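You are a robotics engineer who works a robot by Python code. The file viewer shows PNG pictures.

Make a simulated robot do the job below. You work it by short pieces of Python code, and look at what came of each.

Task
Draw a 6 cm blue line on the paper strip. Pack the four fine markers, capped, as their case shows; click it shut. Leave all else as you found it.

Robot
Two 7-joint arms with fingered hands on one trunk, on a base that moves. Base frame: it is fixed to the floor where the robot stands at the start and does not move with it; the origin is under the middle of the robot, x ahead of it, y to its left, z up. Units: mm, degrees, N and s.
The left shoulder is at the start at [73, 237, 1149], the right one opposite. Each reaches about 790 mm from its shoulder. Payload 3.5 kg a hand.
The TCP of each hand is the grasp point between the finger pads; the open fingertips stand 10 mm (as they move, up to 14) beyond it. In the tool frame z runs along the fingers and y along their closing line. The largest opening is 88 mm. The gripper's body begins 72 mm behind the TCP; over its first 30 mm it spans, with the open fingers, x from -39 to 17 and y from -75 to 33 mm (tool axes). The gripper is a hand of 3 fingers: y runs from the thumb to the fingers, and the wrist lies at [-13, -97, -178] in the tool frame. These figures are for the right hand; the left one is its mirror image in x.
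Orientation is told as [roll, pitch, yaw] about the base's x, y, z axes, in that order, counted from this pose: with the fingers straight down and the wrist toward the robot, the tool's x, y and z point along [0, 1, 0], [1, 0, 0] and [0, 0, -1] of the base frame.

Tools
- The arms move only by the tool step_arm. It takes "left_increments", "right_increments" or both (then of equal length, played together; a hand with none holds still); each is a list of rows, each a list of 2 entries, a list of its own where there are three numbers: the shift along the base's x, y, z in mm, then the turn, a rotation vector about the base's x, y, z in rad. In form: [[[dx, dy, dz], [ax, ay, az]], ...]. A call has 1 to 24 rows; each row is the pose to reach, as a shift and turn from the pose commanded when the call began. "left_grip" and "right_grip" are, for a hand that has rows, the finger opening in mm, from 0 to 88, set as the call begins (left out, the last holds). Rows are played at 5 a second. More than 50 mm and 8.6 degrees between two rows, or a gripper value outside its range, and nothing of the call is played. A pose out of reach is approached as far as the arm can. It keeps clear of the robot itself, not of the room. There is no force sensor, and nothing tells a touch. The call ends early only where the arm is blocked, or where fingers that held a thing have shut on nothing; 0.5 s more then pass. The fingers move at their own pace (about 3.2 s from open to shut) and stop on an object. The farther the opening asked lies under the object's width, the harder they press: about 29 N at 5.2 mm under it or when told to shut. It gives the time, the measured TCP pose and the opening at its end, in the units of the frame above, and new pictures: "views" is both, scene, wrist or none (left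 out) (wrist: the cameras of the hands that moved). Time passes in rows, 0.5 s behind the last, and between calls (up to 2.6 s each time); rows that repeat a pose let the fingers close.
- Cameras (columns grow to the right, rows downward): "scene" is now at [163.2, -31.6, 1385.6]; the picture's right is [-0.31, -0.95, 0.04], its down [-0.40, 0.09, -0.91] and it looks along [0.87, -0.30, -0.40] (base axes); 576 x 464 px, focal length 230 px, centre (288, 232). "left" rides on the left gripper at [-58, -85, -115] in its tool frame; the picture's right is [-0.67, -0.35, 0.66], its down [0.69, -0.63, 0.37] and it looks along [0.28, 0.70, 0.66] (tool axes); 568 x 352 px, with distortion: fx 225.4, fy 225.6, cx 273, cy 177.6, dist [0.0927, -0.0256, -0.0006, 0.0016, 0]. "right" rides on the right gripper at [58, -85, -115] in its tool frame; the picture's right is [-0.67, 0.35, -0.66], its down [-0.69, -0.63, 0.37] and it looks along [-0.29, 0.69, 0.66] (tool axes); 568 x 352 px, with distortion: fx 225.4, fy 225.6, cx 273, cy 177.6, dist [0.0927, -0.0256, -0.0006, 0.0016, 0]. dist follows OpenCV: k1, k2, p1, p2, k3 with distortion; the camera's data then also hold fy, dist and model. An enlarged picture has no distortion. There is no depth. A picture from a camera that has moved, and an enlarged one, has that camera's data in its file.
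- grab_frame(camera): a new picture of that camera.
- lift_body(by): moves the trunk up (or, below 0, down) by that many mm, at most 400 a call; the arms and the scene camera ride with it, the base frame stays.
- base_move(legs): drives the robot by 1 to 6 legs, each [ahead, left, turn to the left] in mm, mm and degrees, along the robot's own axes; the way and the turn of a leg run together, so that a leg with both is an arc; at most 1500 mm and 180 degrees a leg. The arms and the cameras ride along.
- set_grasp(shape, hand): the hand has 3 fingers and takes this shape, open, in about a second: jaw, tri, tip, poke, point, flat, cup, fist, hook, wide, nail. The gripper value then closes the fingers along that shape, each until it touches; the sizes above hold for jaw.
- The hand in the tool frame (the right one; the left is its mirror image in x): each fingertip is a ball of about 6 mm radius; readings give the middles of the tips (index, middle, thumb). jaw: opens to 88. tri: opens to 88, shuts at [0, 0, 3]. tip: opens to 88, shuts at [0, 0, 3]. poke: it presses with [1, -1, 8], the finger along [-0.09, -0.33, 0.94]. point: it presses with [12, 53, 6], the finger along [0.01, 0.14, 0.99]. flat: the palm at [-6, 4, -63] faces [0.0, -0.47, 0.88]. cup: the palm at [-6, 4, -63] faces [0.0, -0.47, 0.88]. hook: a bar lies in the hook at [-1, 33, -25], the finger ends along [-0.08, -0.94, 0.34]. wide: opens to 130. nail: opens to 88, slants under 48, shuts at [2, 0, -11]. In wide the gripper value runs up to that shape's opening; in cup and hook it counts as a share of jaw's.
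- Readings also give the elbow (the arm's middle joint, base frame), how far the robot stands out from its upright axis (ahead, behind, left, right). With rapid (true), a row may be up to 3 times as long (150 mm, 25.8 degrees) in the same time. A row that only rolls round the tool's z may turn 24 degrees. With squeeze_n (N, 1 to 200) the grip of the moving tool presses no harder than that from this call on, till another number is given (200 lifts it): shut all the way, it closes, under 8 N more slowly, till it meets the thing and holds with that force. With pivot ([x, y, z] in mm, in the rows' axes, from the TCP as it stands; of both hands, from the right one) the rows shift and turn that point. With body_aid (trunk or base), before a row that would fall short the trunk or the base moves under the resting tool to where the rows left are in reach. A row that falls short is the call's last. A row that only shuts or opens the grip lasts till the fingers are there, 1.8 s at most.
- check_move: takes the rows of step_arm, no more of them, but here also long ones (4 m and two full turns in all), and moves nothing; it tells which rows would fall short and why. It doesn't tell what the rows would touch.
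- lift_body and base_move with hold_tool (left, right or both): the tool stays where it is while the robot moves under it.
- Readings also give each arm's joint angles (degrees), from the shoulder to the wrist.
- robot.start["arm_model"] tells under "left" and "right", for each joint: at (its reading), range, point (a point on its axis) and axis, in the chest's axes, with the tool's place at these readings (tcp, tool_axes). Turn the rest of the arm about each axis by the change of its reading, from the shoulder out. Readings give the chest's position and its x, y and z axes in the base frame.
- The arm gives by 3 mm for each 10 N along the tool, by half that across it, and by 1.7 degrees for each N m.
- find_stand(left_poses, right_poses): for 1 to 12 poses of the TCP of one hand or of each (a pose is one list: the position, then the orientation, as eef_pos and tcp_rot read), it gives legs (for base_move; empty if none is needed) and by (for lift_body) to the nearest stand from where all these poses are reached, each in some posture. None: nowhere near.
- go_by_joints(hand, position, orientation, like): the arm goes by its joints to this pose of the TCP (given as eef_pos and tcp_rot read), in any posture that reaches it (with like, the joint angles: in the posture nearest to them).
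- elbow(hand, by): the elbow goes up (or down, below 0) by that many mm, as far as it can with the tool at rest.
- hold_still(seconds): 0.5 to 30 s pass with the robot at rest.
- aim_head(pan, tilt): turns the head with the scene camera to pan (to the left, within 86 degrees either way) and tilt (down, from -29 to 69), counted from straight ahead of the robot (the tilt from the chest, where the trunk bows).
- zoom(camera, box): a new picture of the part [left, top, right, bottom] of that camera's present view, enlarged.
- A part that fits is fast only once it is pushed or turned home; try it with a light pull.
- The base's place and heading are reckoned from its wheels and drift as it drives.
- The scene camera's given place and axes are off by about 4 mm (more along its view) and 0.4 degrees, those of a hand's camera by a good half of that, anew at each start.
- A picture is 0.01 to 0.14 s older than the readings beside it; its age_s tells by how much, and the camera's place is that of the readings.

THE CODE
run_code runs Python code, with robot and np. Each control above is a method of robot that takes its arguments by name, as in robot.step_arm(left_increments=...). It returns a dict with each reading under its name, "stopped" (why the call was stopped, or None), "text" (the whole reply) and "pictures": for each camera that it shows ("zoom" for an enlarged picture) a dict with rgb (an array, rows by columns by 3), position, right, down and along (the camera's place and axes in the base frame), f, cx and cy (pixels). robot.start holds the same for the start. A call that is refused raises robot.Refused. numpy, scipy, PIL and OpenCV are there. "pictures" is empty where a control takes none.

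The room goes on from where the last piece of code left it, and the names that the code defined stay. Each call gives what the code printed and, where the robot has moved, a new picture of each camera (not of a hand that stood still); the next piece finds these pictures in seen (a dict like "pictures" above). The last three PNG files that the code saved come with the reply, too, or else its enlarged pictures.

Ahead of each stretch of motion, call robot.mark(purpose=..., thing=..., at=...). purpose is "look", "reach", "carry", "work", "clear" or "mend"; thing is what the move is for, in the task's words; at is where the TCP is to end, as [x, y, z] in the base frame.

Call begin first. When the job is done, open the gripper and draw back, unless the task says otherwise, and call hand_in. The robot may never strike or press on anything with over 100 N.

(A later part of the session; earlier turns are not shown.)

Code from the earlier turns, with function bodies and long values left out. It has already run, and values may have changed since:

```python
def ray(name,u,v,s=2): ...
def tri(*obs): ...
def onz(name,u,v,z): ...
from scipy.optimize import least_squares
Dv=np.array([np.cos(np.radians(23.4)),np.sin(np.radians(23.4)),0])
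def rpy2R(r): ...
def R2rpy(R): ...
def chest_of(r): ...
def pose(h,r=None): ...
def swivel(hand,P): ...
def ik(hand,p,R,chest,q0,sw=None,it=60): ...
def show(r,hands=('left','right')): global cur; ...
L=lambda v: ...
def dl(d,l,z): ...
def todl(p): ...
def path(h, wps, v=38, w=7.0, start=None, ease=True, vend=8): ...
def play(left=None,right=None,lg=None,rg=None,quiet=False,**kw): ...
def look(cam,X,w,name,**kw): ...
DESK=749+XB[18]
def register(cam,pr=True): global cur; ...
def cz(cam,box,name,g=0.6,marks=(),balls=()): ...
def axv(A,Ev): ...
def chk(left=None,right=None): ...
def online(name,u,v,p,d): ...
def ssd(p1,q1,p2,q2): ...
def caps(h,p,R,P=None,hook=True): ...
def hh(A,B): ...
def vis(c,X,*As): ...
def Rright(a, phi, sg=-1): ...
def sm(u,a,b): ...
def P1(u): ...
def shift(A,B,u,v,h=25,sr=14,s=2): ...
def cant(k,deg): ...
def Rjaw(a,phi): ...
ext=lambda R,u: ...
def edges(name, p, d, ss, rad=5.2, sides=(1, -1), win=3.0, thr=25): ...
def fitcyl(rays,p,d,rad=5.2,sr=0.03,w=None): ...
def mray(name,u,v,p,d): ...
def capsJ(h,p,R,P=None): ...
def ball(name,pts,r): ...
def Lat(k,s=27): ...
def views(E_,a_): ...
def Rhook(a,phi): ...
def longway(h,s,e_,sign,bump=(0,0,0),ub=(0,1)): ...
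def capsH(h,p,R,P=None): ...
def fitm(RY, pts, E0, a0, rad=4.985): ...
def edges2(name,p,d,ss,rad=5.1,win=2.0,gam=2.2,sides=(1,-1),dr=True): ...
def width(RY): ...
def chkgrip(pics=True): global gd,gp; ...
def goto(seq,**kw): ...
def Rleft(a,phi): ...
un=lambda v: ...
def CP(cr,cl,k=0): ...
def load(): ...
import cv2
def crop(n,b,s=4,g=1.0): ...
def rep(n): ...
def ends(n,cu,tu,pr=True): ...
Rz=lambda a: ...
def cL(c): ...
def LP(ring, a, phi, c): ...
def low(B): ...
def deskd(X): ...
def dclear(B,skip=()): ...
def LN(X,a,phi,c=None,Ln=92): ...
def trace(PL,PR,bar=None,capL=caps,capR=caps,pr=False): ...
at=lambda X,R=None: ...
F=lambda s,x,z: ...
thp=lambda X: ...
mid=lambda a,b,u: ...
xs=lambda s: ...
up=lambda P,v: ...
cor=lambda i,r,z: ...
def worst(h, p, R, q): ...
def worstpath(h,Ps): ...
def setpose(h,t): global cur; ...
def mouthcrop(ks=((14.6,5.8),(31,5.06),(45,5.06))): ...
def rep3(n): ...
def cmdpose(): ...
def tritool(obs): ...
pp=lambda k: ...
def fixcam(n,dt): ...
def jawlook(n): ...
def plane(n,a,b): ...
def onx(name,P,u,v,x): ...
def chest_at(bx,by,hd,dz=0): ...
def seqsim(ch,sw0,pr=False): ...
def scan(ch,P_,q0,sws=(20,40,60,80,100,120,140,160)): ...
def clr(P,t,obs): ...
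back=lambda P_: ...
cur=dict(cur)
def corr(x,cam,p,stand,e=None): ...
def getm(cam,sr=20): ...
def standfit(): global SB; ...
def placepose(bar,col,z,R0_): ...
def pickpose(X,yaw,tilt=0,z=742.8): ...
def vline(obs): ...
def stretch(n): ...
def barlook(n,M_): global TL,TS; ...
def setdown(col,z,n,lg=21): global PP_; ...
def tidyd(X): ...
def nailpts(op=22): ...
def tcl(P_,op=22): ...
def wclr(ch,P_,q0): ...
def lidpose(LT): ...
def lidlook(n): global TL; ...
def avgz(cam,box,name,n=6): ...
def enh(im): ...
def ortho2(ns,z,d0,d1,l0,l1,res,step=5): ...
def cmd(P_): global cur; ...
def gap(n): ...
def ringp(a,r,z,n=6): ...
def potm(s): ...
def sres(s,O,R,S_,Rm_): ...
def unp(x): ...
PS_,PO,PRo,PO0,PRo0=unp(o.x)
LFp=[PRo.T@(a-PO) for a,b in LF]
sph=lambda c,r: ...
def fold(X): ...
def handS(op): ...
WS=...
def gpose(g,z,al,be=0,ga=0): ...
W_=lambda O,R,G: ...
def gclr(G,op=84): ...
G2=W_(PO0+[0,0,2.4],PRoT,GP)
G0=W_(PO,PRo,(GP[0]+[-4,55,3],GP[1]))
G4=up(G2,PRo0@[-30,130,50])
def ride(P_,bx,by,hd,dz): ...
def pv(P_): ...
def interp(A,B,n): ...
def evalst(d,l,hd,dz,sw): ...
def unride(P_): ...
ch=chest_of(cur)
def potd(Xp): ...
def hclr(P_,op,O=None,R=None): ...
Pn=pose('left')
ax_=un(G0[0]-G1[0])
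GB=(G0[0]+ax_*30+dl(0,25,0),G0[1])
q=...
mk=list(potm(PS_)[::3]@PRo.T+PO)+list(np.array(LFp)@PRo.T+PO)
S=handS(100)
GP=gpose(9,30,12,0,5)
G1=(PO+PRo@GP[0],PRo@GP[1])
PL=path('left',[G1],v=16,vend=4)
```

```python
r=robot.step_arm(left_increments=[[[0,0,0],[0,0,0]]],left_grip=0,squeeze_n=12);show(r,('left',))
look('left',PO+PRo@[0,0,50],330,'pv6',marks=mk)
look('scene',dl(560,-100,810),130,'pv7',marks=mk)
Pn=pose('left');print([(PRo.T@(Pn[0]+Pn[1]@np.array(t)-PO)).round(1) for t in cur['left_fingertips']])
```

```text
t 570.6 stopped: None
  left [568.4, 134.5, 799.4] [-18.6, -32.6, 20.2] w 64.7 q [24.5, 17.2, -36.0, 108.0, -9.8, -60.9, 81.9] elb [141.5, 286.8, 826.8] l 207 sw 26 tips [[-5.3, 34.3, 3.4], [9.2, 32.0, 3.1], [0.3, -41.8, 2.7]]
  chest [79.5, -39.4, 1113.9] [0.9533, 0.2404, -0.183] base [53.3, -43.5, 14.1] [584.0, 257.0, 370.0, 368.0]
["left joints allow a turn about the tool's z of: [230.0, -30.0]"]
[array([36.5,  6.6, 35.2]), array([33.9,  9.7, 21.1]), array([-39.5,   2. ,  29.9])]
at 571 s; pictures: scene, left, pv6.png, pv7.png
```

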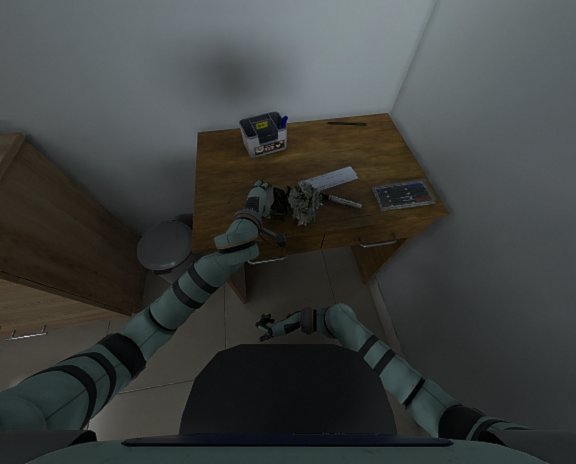

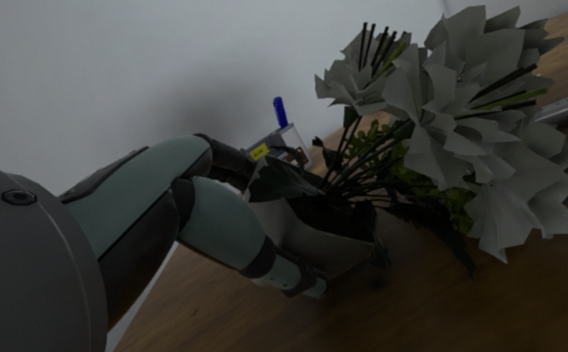

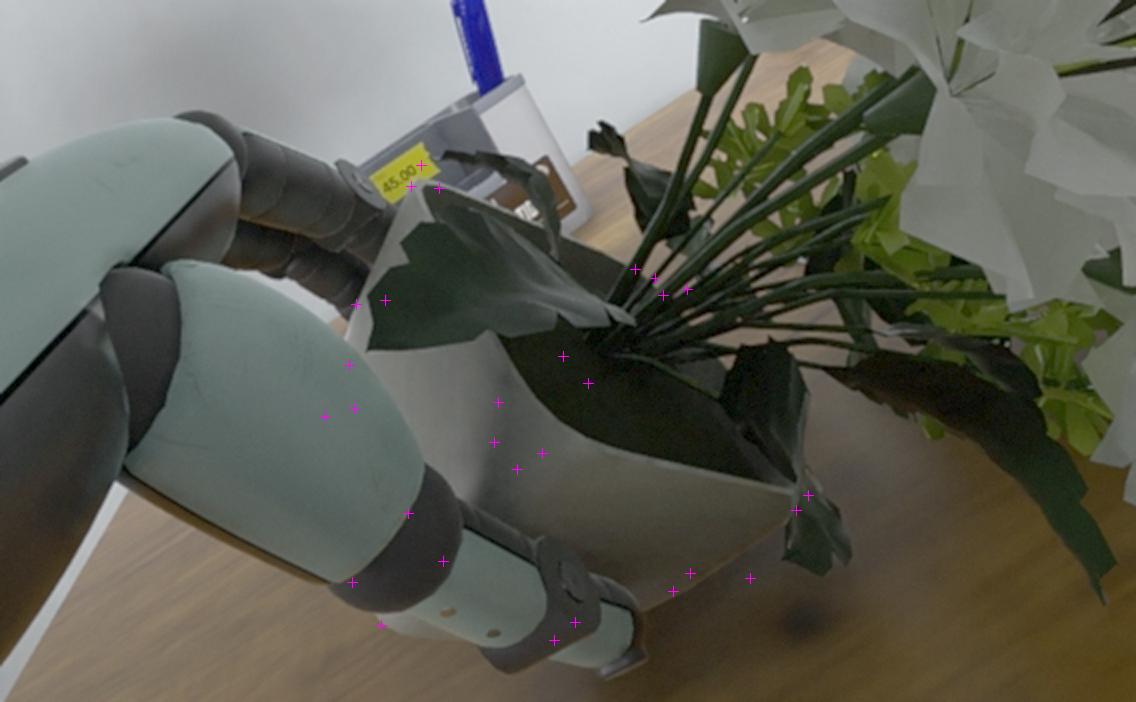

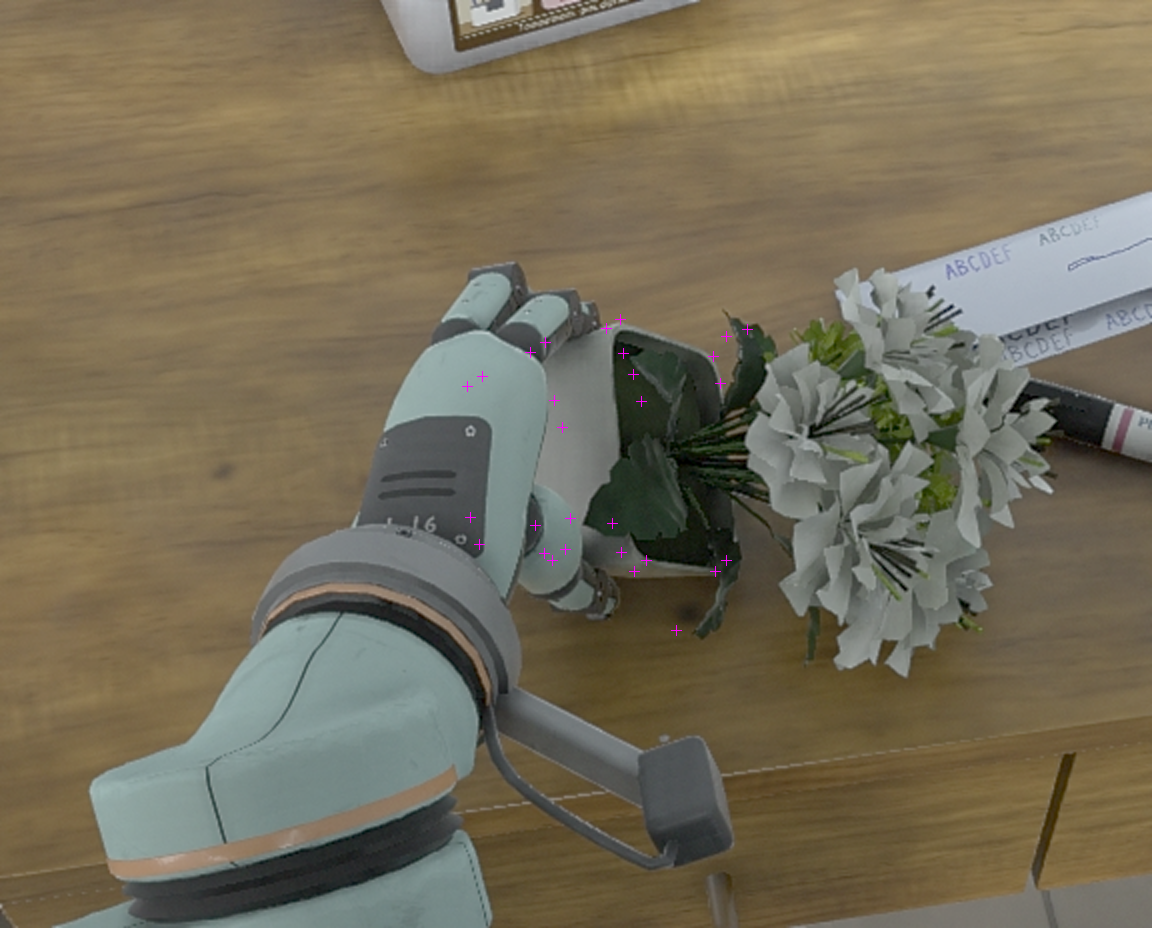

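```python
FB=[((354,365),(571,519)),((757,585),(680,632)),((428,163),(626,354)),((584,138),(722,308)),((1080,616),(792,662)),((619,47),(830,297))]
FP=[]
for a,b in FB:
    X,e=tri(('pv4',*a),('pv5',*b));FP.append(PRo.T@(X-PO));print(FP[-1].round(1),e,X[2].round(1))
FP=np.array(FP)
def potfit(obs,O,R):
    def f(x):
        R2=cv2.Rodrigues(x[3:])[0]@R;o=[]
        for n,D in obs.items():
            for i,uv in D.items():
                X=O+x[:3]+R2@FP[i];c,d=ray(n,*uv);o+=list(np.cross(X-c,d))
        return np.array(o)
    s=least_squares(f,np.zeros(6),loss='soft_l1');R2=cv2.Rodrigues(s.x[3:])[0]@R
    print('pot',(O+s.x[:3]).round(1),'shift',s.x[:3].round(1),'turn(pot axes)',np.degrees(R.T@s.x[3:]).round(1),'tilt',np.degrees(np.arccos(R2[2,2])).round(1),'res',np.abs(s.fun).max().round(1),'low',((potm(PS_)@R2.T)[:,2].min()+O[2]+s.x[2]-DESK).round(1))
    return O+s.x[:3],R2
O1,R1=potfit({'pv6':dict(enumerate([(367,349),(786,563),(440,155),(589,135),(1105,603),(641,20)])),'pv7':dict(enumerate([(585,521),(695,636),(633,358),(726,311),(806,662),(836,295)]))},PO,PRo)
def truepose():
    p,R=pose('left');return p+np.array([-0.6,1.1,-1.1]),R
Pn=truepose();GH=(R1.T@(Pn[0]-O1),R1.T@Pn[1]);print(GH,gclr(GH,100))
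print(R2rpy(G2[1]),R2rpy(PRo0@GH[1]))
```

```text
[-25.9  58.3  56.6] [0.2 0.2] 835.8
[-56.1  14.4  63.7] [0.54 0.54] 790.9
[21.9 37.4 64.6] [0.34 0.34] 845.9
[40.1 -1.4 75.7] [0.43 0.43] 829.6
[-64.4 -38.5  74.3] [0.16 0.16] 750.8
[ 41.   -1.1 102. ] [8.23 8.23] 841.4
pot [566.4 155.5 780.4] shift [-3.5 -3.4  1.3] turn(pot axes) [0.5 1.7 0.3] tilt 64.1 res 6.3 low 1.2
(array([ 3.68,  6.38, 25.78]), array([[ 0.01,  1.  ,  0.09],
       [ 0.2 ,  0.08, -0.98],
       [-0.98,  0.03, -0.2 ]])) [np.float64(4.3), np.float64(7.0), np.float64(-9.6)]
[-73.02  -0.44  50.41] [-78.58  -1.7   50.07]
at 571 s; pictures: none, as the robot has not moved
```

```python
FP=FP[:5]
O1,R1=potfit({'pv6':dict(enumerate([(367,349),(786,563),(440,155),(589,135),(1105,603)])),'pv7':dict(enumerate([(585,521),(695,636),(633,358),(726,311),(806,662)]))},PO,PRo)
GH=(R1.T@(Pn[0]-O1),R1.T@Pn[1]);print(GH)
PM=np.vstack([potm(PS_)-[0,0,1],FP,LFp])
def potpose(dy,dd,tilt,gap=0):
    R=Rz(dy)@PRo0@cv2.Rodrigues(np.radians([tilt,0,0.]))[0];O=PO0+dd*Dv;O=O.copy();O[2]=DESK+gap-(PM@R.T)[:,2].min();return O,R
def hp(O,R):return O+R@GH[0],R@GH[1]
for dy in (0,8):
    for dd in (0,-12):
        print(dy,dd,[(t,hclr(hp(*potpose(dy,dd,t)),100,*potpose(dy,dd,0))) for t in (2,4,6)])
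OT,RT=potpose(5,-8,5)
seq=interp((O1,R1),(OT,RT),10);q=np.array(cur['left_joint angles']);ch=chest_of(cur)
for O,R in seq:
    O=O.copy();O[2]=DESK+5-(PM@R.T)[:,2].min();p=hp(O,R);q,e,P=ik('left',*p,ch,q)
    print(np.degrees(np.arccos(R[2,2])).round(),todl(p[0]).round(),q.round(),hclr(p,65,O,R)[2])
```

```text
pot [566.2 155.7 780.1] shift [-3.8 -3.2  1. ] turn(pot axes) [0.7 2.  0.1] tilt 64.1 res 0.9 low 0.9
(array([ 3.85,  6.54, 26.1 ]), array([[ 0.02,  1.  ,  0.09],
       [ 0.2 ,  0.08, -0.98],
       [-0.98,  0.03, -0.19]]))
0 0 [(2, [3.7, 7.5, -1.2]), (4, [1.1, 6.7, 5.3]), (6, [-1.2, 5.5, 10.9])]
0 -12 [(2, [3.7, 7.5, 1.2]), (4, [1.1, 6.7, 6.1]), (6, [-1.2, 5.5, 10.9])]
8 0 [(2, [3.7, 7.5, 1.2]), (4, [1.1, 6.7, 6.1]), (6, [-1.2, 5.5, 10.9])]
8 -12 [(2, [3.7, 7.5, 1.2]), (4, [1.1, 6.7, 6.1]), (6, [-1.2, 5.5, 10.9])]
58.0 [580. -97. 803.] [ 24.  17. -34. 107. -10. -58.  85.] 24.2
52.0 [586. -93. 803.] [ 23.  16. -32. 106. -10. -54.  88.] 25.2
46.0 [591. -89. 802.] [ 22.  16. -30. 105. -10. -50.  92.] 26.0
40.0 [597. -84. 801.] [ 21.  15. -27. 104. -11. -46.  95.] 26.5
34.0 [602. -80. 799.] [ 20.  14. -25. 103. -11. -43.  98.] 26.8
28.0 [608. -75. 797.] [ 19.  13. -23. 101. -12. -39. 100.] 26.9
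22.0 [613. -70. 794.] [ 18.  11. -21.  99. -12. -35. 103.] 26.7
16.0 [618. -66. 791.] [ 17.  10. -19.  97. -13. -31. 106.] 26.2
10.0 [623. -61. 787.] [ 17.   8. -16.  95. -13. -27. 108.] 22.0
5.0 [629. -56. 784.] [ 17.   6. -14.  93. -12. -23. 110.] 13.5
at 571 s; pictures: none, as the robot has not moved
```

```python
OT,RT=potpose(3,-5,3.5)
wps=[]
for i,(O,R) in enumerate(interp((O1,R1),(OT,RT),10)):
    O=O.copy();O[2]=DESK+min(3+2*i,7)-(PM@R.T)[:,2].min();wps.append(hp(O,R))
cmd(Pn)
PL=path('left',wps,v=20,w=5.5,vend=5)
robot.mark(purpose='mend',thing='flower pot',at=L(hp(OT,RT)[0]))
r=play(PL,lg=0,squeeze_n=26)
print(wps[-1][0],R2rpy(wps[-1][1]))
ps=register('left');ps=register('scene')
Pn=pose('left');R2_=Pn[1]@GH[1].T;O2_=Pn[0]-R2_@GH[0]
mk=list(potm(PS_)[::3]@R2_.T+O2_)+list(FP@R2_.T+O2_)
look('left',O2_+R2_@[0,0,50],330,'pv8',marks=list(FP@R2_.T+O2_))
look('scene',dl(590,-50,810),130,'pv9',marks=list(FP@R2_.T+O2_))
```

```text
t 574.8 stopped: None
  left [600.9, 197.8, 785.5] [-75.5, -2.1, 53.2] w 63.8 q [17.0, 8.4, -14.4, 93.0, -8.0, -20.9, 107.6] elb [113.2, 247.5, 812.7] l 182 sw 12 tips [[-4.3, 33.2, 3.6], [9.0, 29.7, 3.9], [-1.0, -41.0, 3.5]]
  chest [79.8, -39.3, 1113.4] [0.9532, 0.2403, -0.1837] base [53.3, -43.5, 14.1] [628.0, 257.0, 332.0, 368.0]
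["left joints allow a turn about the tool's z of: [290.0, -100.0]"]
[601.48 199.9  784.77] [-75.35  -2.23  53.15]
left reg n 237 e [-0.95 -0.27  1.32 -0.08 -0.01 -0.  ] res 0.1
  tcp [600.58 198.82 785.49] dl [630.14 -56.04 785.49] [-75.4   -2.04  53.14]
scene reg n 318 e [-0.34 -0.23  0.29  0.01 -0.02 -0.02] res 0.05
at 578 s; pictures: scene, left, pv8.png, pv9.png
```

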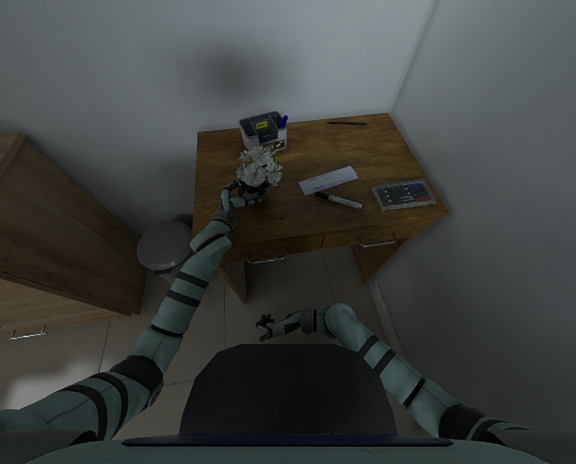

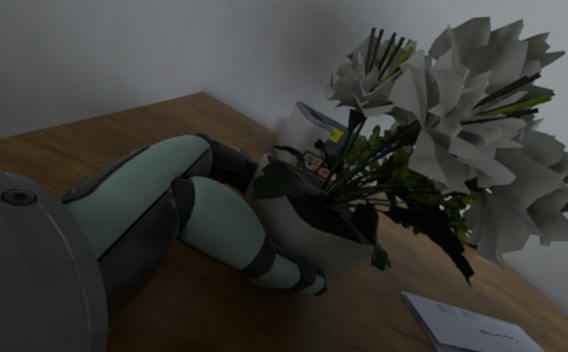

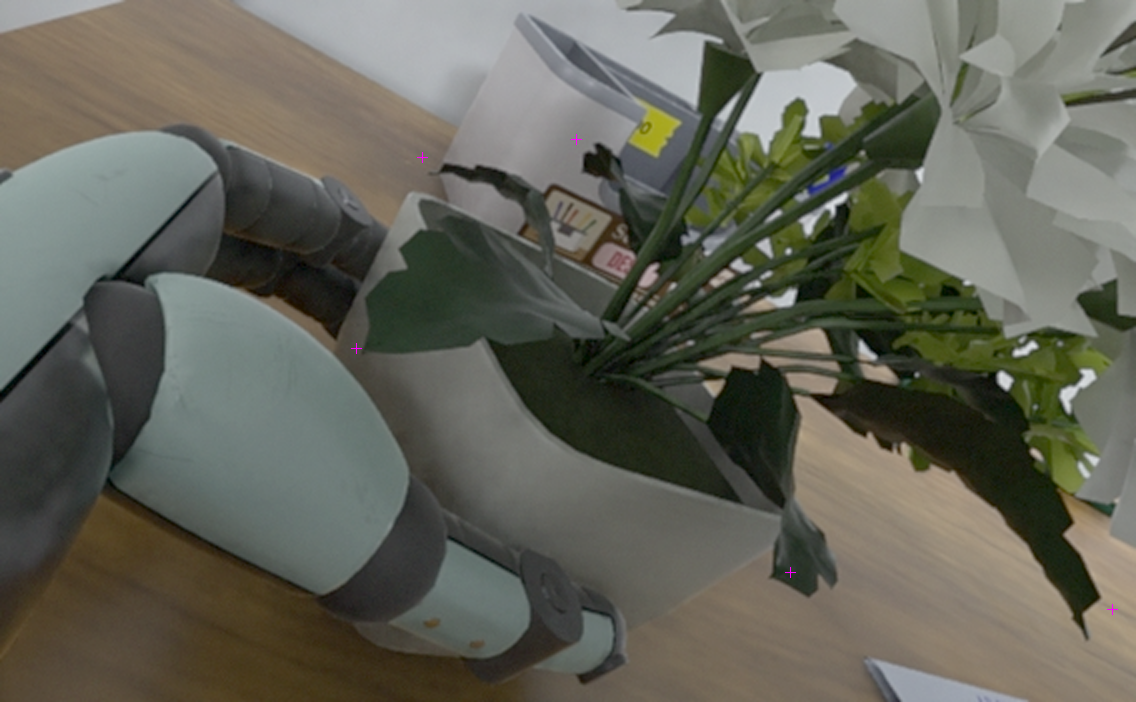

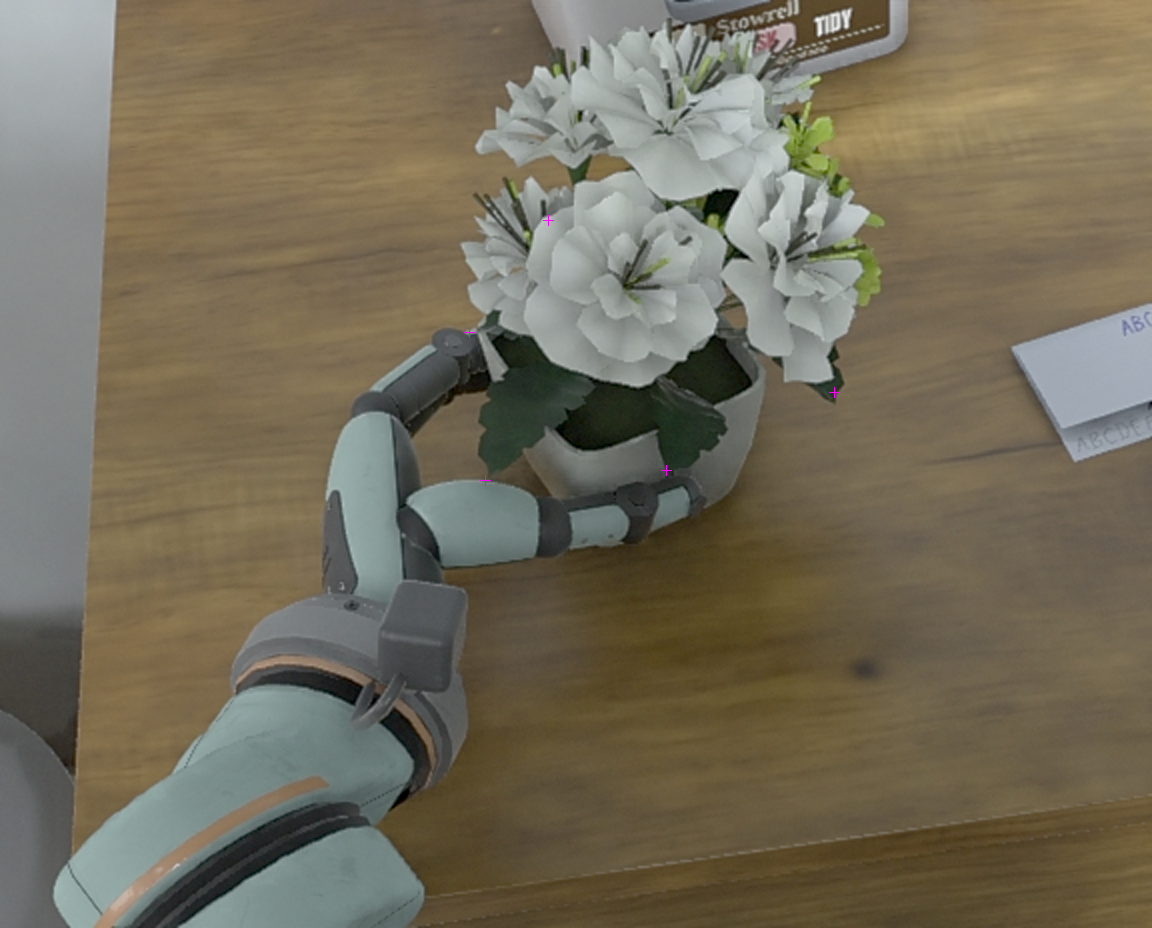

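```python
O3,R3=potfit({'pv8':dict(enumerate([(362,352),(772,577),(435,173),(584,156),(1087,637)])),'pv9':{0:(491,477),1:(670,475),2:(479,327),4:(835,403)}},O2_,R2_)
GH=(R3.T@(Pn[0]-O3),R3.T@Pn[1]);print(GH,R3.T@[0,0,1],hclr(Pn,65,O3,R3))
print('yaw',np.degrees(np.arctan2(R3[1,0],R3[0,0])),'off',O3-PO0)
for t in (2,3,4,5):
    OT,RT=potpose(2,-4,t);p=hp(OT,RT);print(t,p[0],R2rpy(p[1]),hclr(p,100,*potpose(2,-4,0)),hclr(p,70,*potpose(2,-4,0)))
```

```text
pot [604.3 192.8 755.8] shift [ 2.7  0.2 -3.2] turn(pot axes) [ 1.3 -0.9 -1.8] tilt 4.7 res 0.9 low 4.7
(array([ 2.11,  9.26, 29.  ]), array([[-0.01,  0.99,  0.12],
       [ 0.17,  0.12, -0.98],
       [-0.98,  0.02, -0.17]])) [0.01 0.08 1.  ] [4.8, -2.6, 12.6]
yaw 46.58105735830637 off [-2.88 -2.91  6.14]
2 [598.89 201.27 779.91] [-78.01  -1.11  54.04] [5.3, 9.6, 2.9] [2.5, -1.0, 2.9]
3 [599.27 200.92 780.52] [-77.01  -1.23  54.02] [4.2, 9.4, 5.3] [1.2, -1.3, 5.3]
4 [599.65 200.57 781.12] [-76.02  -1.34  54.  ] [3.2, 9.2, 7.7] [-0.1, -1.5, 7.7]
5 [600.03 200.22 781.71] [-75.02  -1.45  53.98] [2.1, 8.6, 10.1] [-1.4, -1.7, 10.1]
at 578 s; pictures: none, as the robot has not moved
```

```python
OT,RT=potpose(1.5,-3,3);GS=hp(OT,RT);GS=(GS[0]-[0,0,0.4],GS[1])
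robot.mark(purpose='mend',thing='flower pot',at=L(GS[0]))
r=play(interp(Pn,GS,3))
robot.mark(purpose='clear',thing='flower pot',at=L(G4[0]))
r=robot.step_arm(left_increments=[[[0,0,0],[0,0,0]]],left_grip=100,squeeze_n=200);show(r,('left',))
ps=register('left');ps=register('scene')
O4,R4=potpose(1.5,-3,0)
look('left',O4+R4@[0,0,50],330,'pv10',marks=list(FP@R4.T+O4))
look('scene',dl(590,-50,810),130,'pv11',marks=list(FP@R4.T+O4))
```

```text
t 578.9 stopped: None
  left [601.5, 200.7, 780.0] [-76.8, -1.4, 53.4] w 62.5 q [16.9, 7.7, -13.6, 91.3, -8.7, -18.1, 107.6] elb [116.3, 242.5, 809.3] l 176 sw 11 tips [[-4.3, 32.3, 3.8], [10.3, 30.4, 3.6], [1.4, -40.7, 2.8]]
  chest [79.5, -39.5, 1113.5] [0.9532, 0.2404, -0.1833] base [53.3, -43.5, 14.1] [628.0, 257.0, 329.0, 369.0]
["left joints allow a turn about the tool's z of: [290.0, -110.0]"]
t 580.7 stopped: None
  left [601.3, 201.2, 780.2] [-76.8, -1.3, 53.4] w 102.5 q [16.8, 7.7, -13.6, 91.2, -8.7, -18.1, 107.6] elb [116.3, 242.5, 809.3] l 176 sw 11 tips [[-4.8, 52.9, 0.8], [10.1, 55.9, -0.3], [0.4, -61.9, -6.5]]
  chest [79.6, -39.3, 1113.4] [0.9532, 0.2403, -0.1835] base [53.3, -43.5, 14.1] [643.0, 257.0, 329.0, 368.0]
["left joints allow a turn about the tool's z of: [290.0, -110.0]"]
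left reg n 258 e [0.19 0.4  0.12 0.01 0.1  0.01] res 0.08
  tcp [600.78 201.37 779.41] dl [631.34 -53.79 779.41] [-76.73  -1.23  53.45]
scene reg n 316 e [-0.25 -0.44  0.32  0.01 -0.   -0.02] res 0.05
at 584 s; pictures: scene, left, pv10.png, pv11.png
```

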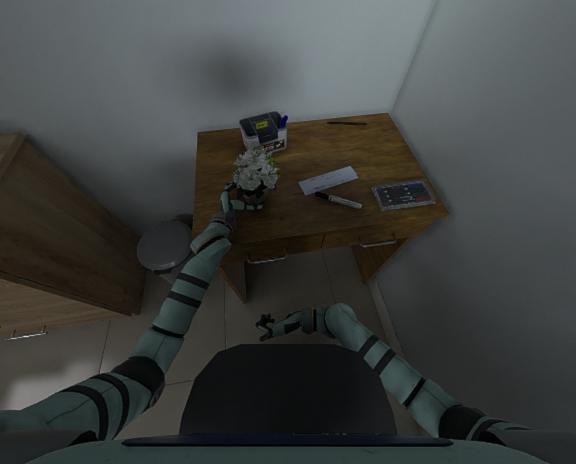

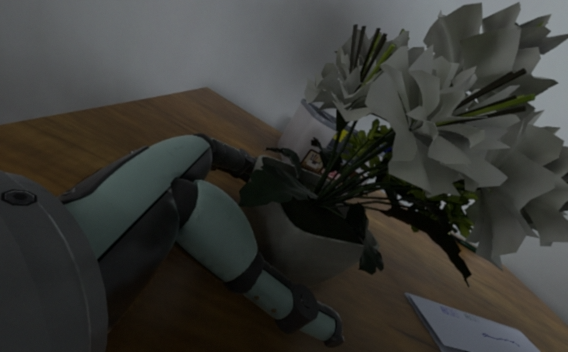

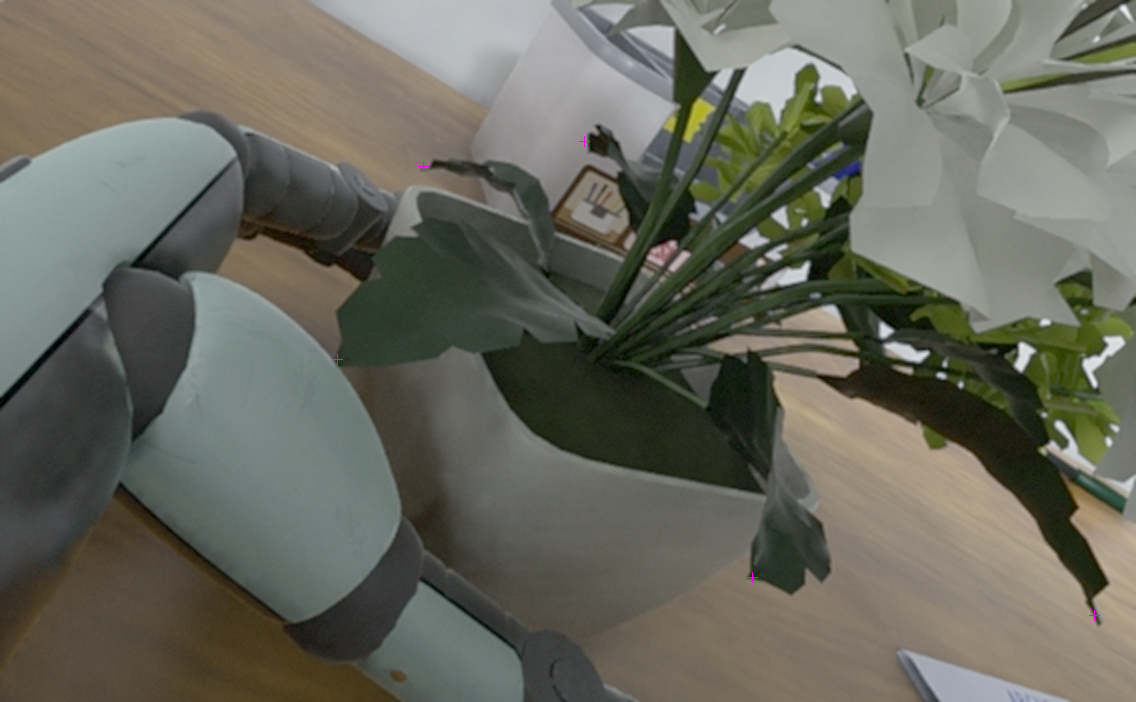

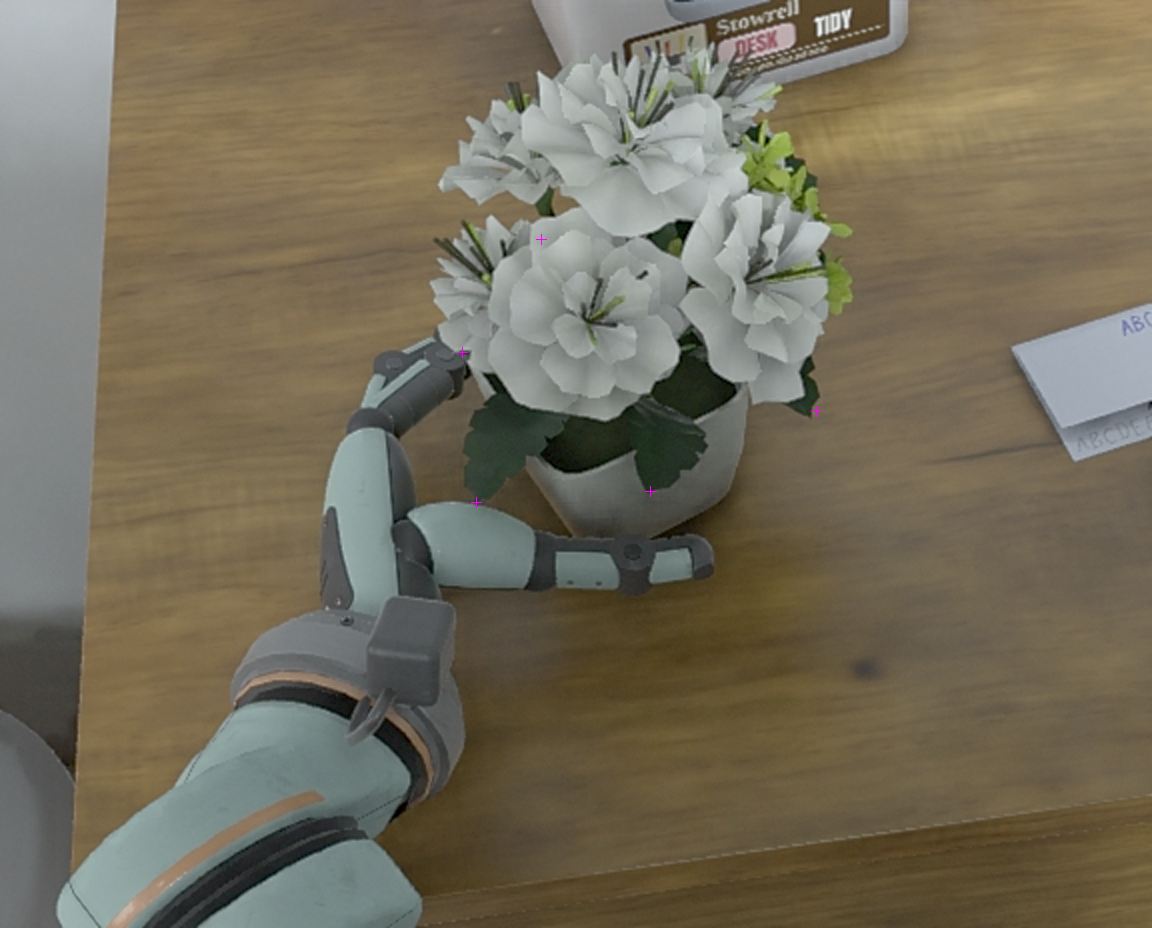

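```python
O4,R4=potfit({'pv10':dict(enumerate([(343,365),(753,577),(425,166),(587,139),(1099,623)])),'pv11':{0:(475,502),1:(649,492),4:(811,418)}},O4,R4)
Pn=pose('left');Yp=un(R4[:,1]*[1,1,0]);Xp=np.cross(Yp,[0,0,1])
w1=(Pn[0]+Yp*30+[0,0,3]+Xp*1.5,Pn[1]);w2=(Pn[0]+Yp*75+[0,0,10],rpy2R([-71,-3,52]));w3=(dl(560,110,850),rpy2R([-50,-12,48]))
PL=path('left',[w1,w2,w3],v=26,vend=8)
q=np.array(cur['left_joint angles']);ch=chest_of(cur)
for p in [Pn]+PL:
    q,e,P=ik('left',*p,ch,q);print(todl(p[0]).round(),q.round(),round(swivel('left',P)),hclr(p,98,O4,R4))
chk(PL)
```

```text
pot [604.1 194.5 750.1] shift [-0.3 -0.1  0.4] turn(pot axes) [-0.1 -0.3 -0.5] tilt 0.3 res 1.2 low 1.2
[631. -54. 779.] [ 17.   7. -14.  90.  -9. -18. 108.] 11 [3.8, 8.1, 4.7]
[629. -47. 780.] [ 16.   9. -14.  92.  -8. -18. 108.] 13 [6.6, 9.4, 5.5]
[623. -31. 782.] [ 15.  11. -14.  94.  -6. -18. 108.] 16 [14.1, 11.4, 7.1]
[613.  -9. 785.] [ 13.  17. -15.  99.  -3. -22. 109.] 22 [21.4, 20.9, 14.6]
[603.  14. 789.] [ 11.  22. -16. 103.   1. -25. 110.] 29 [29.9, 41.0, 23.8]
[594.  34. 801.] [  9.  28. -16. 109.   4. -31. 110.] 35 [39.8, 60.1, 39.0]
[585.  54. 814.] [  8.  33. -16. 114.   8. -37. 110.] 41 [58.1, 80.3, 49.8]
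[576.  74. 827.] [  7.  38. -15. 119.  12. -42. 110.] 46 [79.8, 102.8, 60.5]
[568.  92. 838.] [  6.  43. -14. 123.  15. -47. 109.] 51 [100.6, 124.1, 70.4]
[563. 104. 846.] [  5.  46. -12. 126.  18. -49. 109.] 54 [114.7, 138.8, 77.0]
[560. 110. 850.] [  4.  47. -12. 127.  19. -50. 109.] 56 [121.9, 146.3, 80.3]
['every row is in reach']
at 586 s; pictures: scene
```

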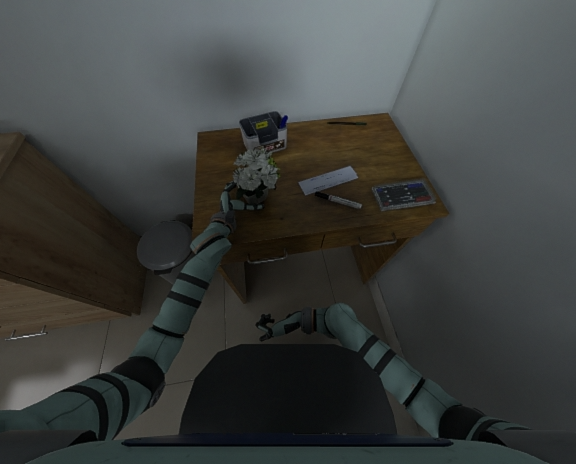

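```python
w3=(dl(560,125,870),rpy2R([-48,-12,48]))
PL=path('left',[w1,w2,w3],v=26,vend=8)
robot.mark(purpose='clear',thing='flower pot',at=L(w3[0]))
r=play(PL)
ps=register('scene')
cz('scene',[190,75,460,292],'fin1')
look('scene',dl(665,-265,750),80,'fin2')
look('scene',dl(563,-494,760),90,'fin3')
```

```text
t 588.8 stopped: None
  left [463.4, 337.4, 872.5] [-48.3, -11.8, 48.2] w 97.2 q [3.8, 53.6, -8.8, 129.9, 24.6, -54.0, 111.9] elb [13.4, 432.7, 922.8] l 392 sw 62 tips [[-4.8, 52.9, 0.8], [10.1, 55.9, -0.3], [0.2, -56.0, -2.4]]
  chest [78.6, -39.1, 1113.2] [0.9534, 0.2402, -0.1824] base [53.3, -43.5, 14.1] [546.0, 257.0, 559.0, 367.0]
["left joints allow a turn about the tool's z of: [300.0, -60.0]"]
scene reg n 319 e [-0.09 -0.42  0.43  0.01  0.01 -0.01] res 0.05
at 591 s; pictures: scene, left, fin1.png, fin2.png, fin3.png
```

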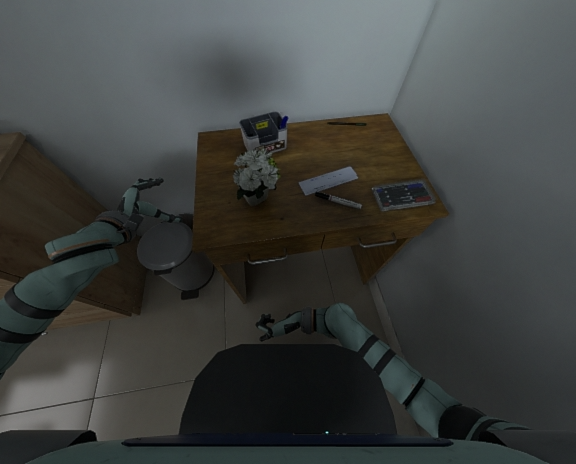

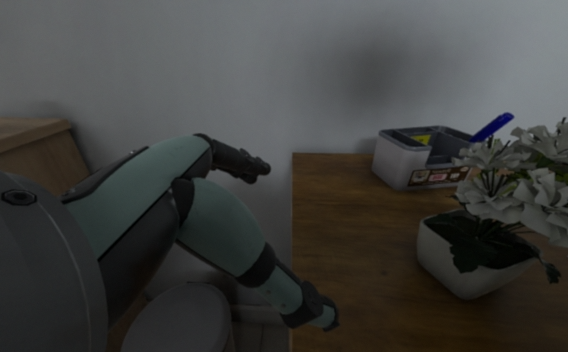

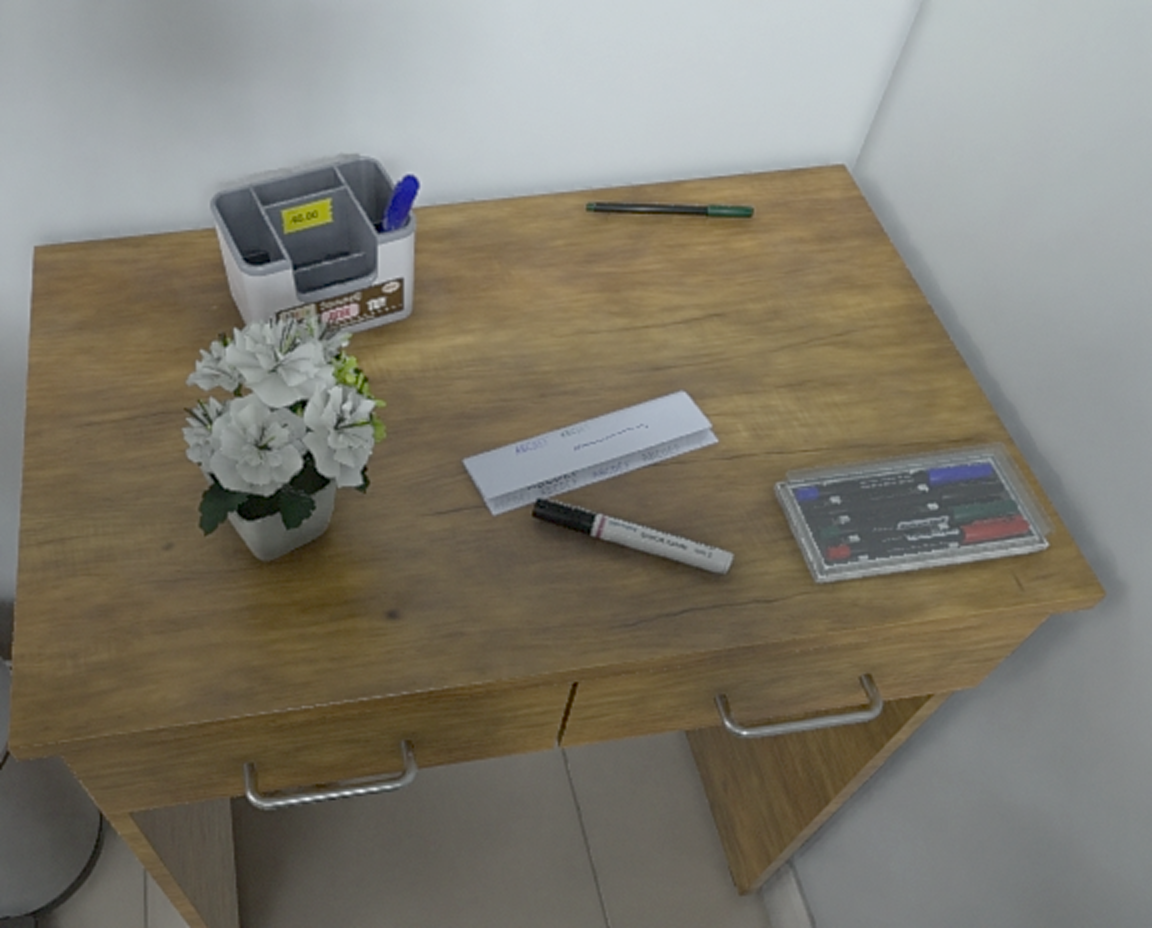

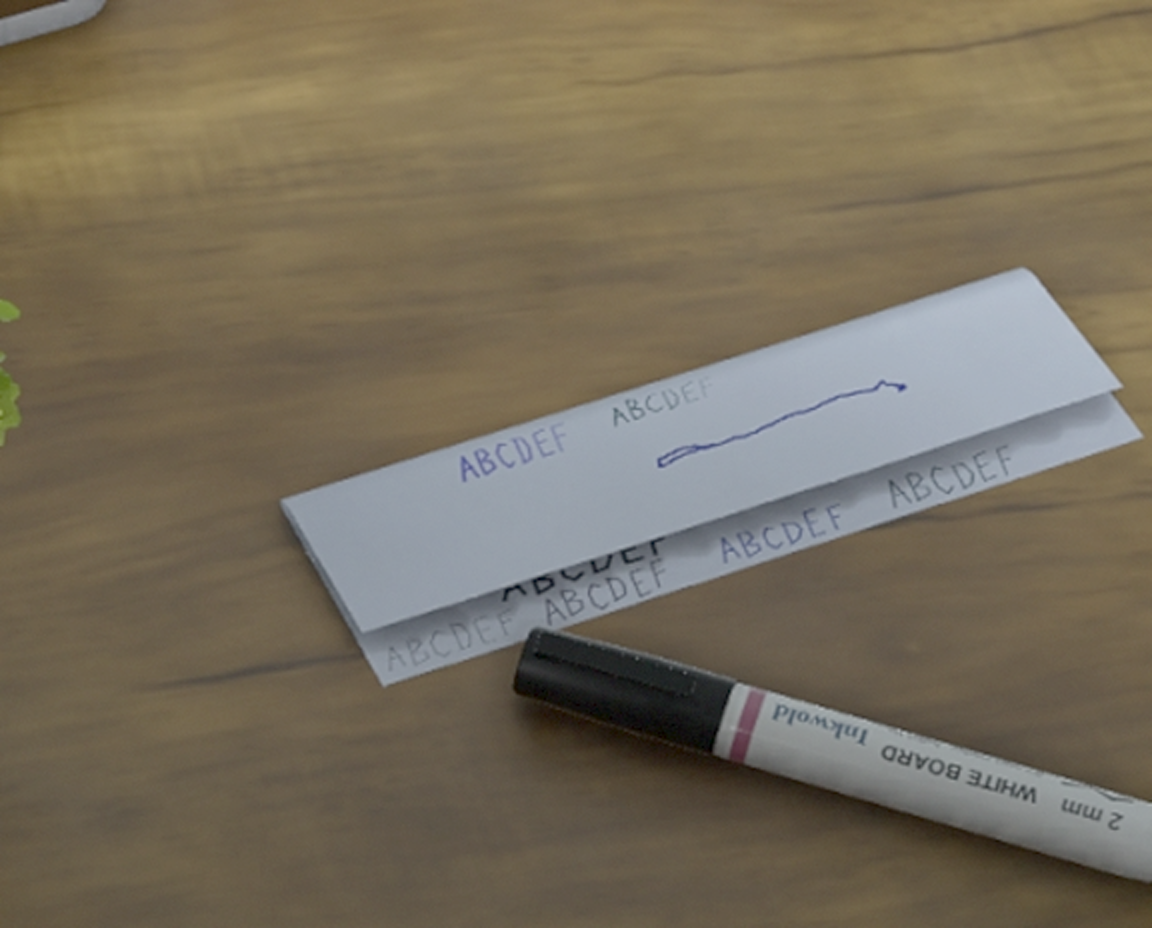

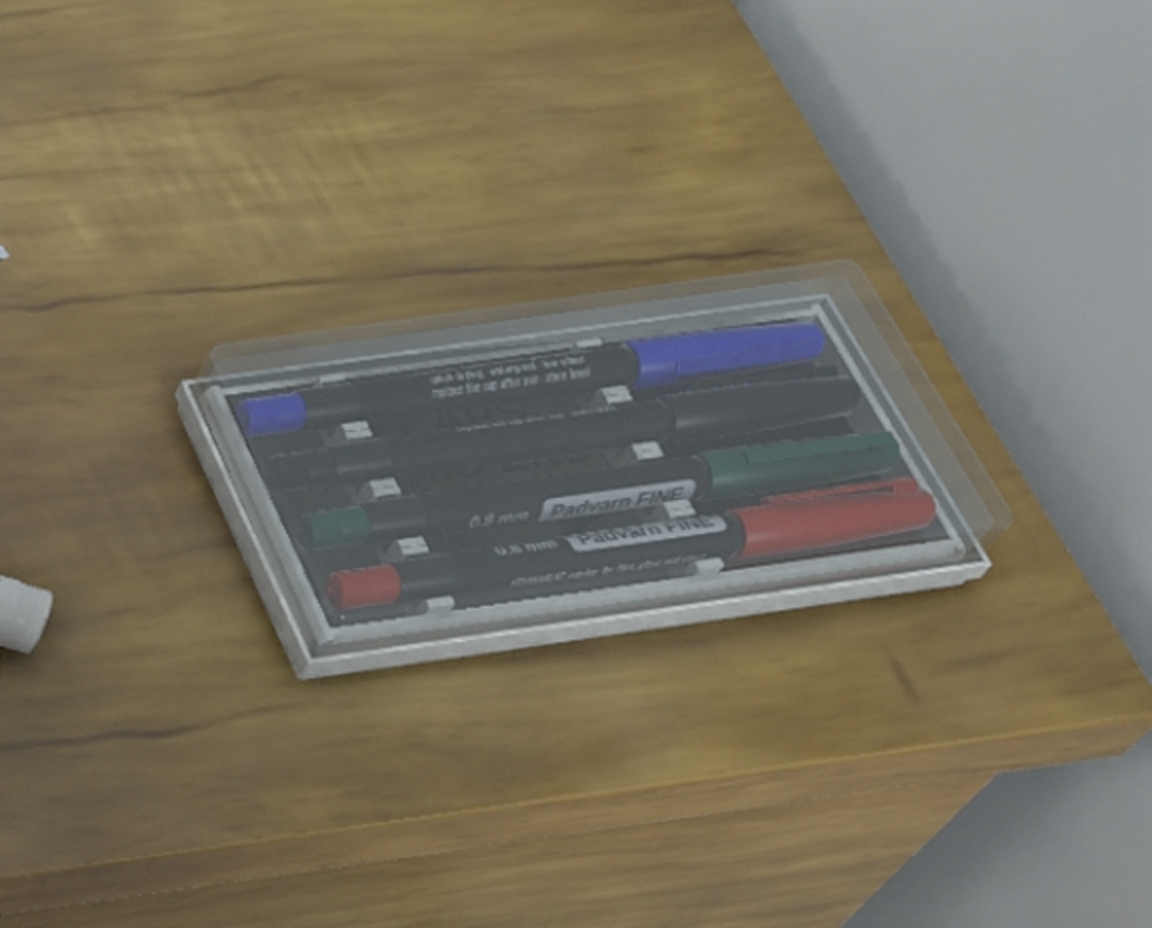

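```python
robot.mark(purpose='clear',thing='marker case',at=L(pose('right')[0]))
r=robot.step_arm(right_increments=[[[0,0,0],[0,0,0]]],right_grip=88,squeeze_n=200);show(r,('right',))
a,e1=tri(('fin2',658,464),('pv1',968,302));b,e2=tri(('fin2',906,387),('pv1',1117,252));print(a,b,e1,e2,np.linalg.norm(a-b))
z=(a[2]+b[2])/2;print(np.linalg.norm(onz('fin2',658,464,z)-onz('fin2',906,387,z)))
look('scene',dl(630,-60,800),100,'fin4',marks=list(FP@PRo0.T+PO0))
```

```text
t 592.7 stopped: None
  right [313.9, 92.1, 641.7] [-67.6, -14.7, 149.4] w 40.3 q [4.1, 14.0, -40.8, 86.1, 116.8, -52.7, -158.0] elb [175.6, -321.3, 810.6] l -365 sw 13 tips [[9.1, 27.9, -14.7], [-11.7, 31.2, -8.7], [40.5, 41.3, -34.8]]
  chest [78.6, -39.2, 1113.2] [0.9534, 0.2402, -0.1824] base [53.3, -43.5, 14.1] [546.0, 257.0, 559.0, 367.0]
["right joints allow a turn about the tool's z of: [0.0, -140.0]"]
[719.44   5.25 752.83] [754.94 -43.56 752.73] [0.26 0.26] [0.03 0.03] 60.352523414789204
60.44955758422705
at 593 s; pictures: scene, right, fin4.png
```

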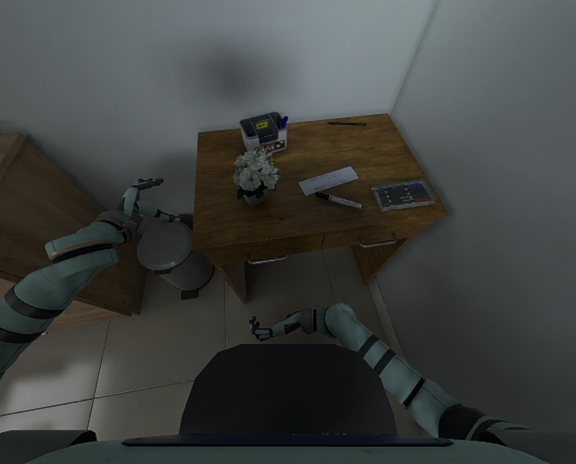

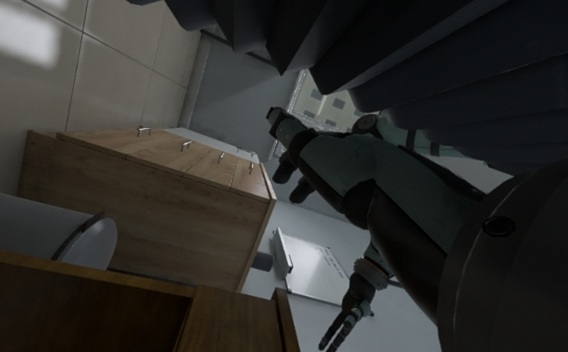

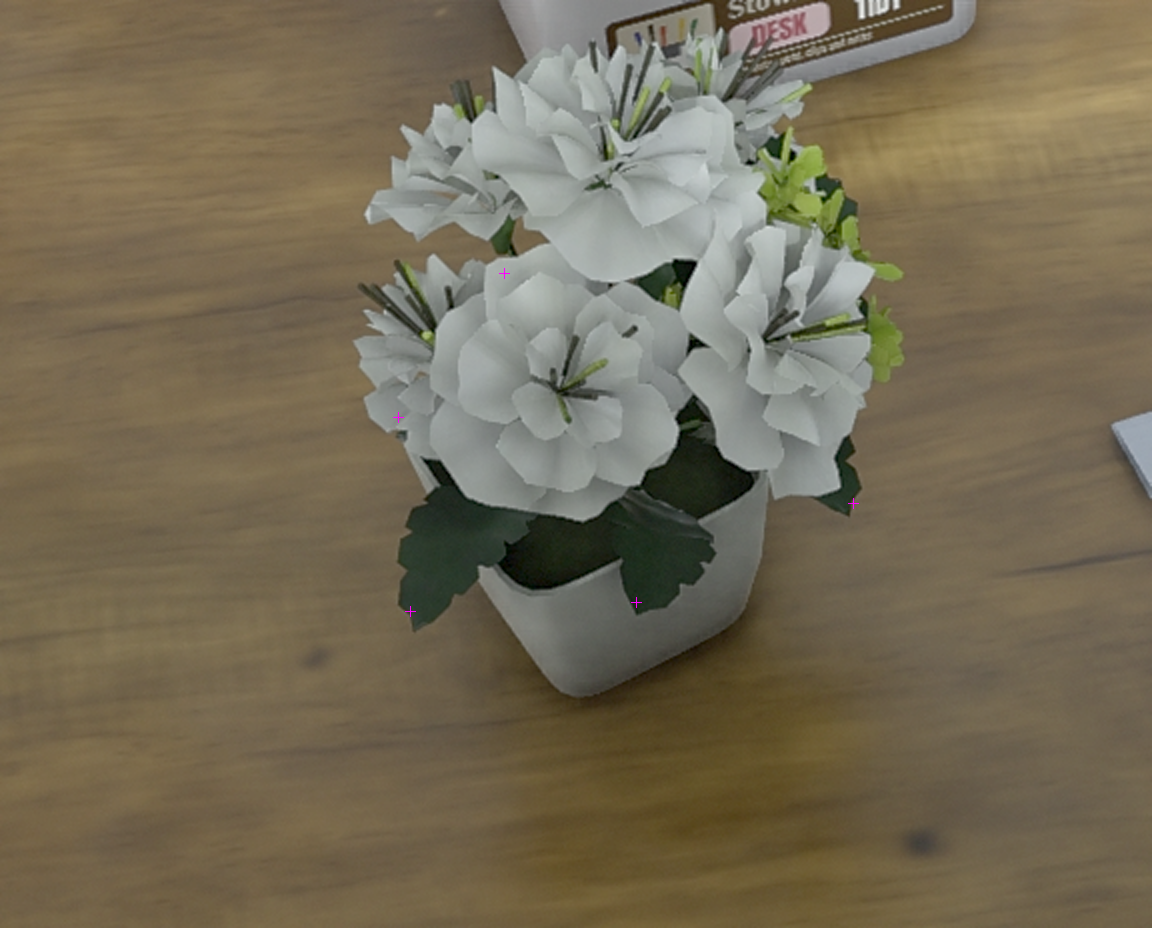

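Request:
hand_in()

```text
Handed in.
```

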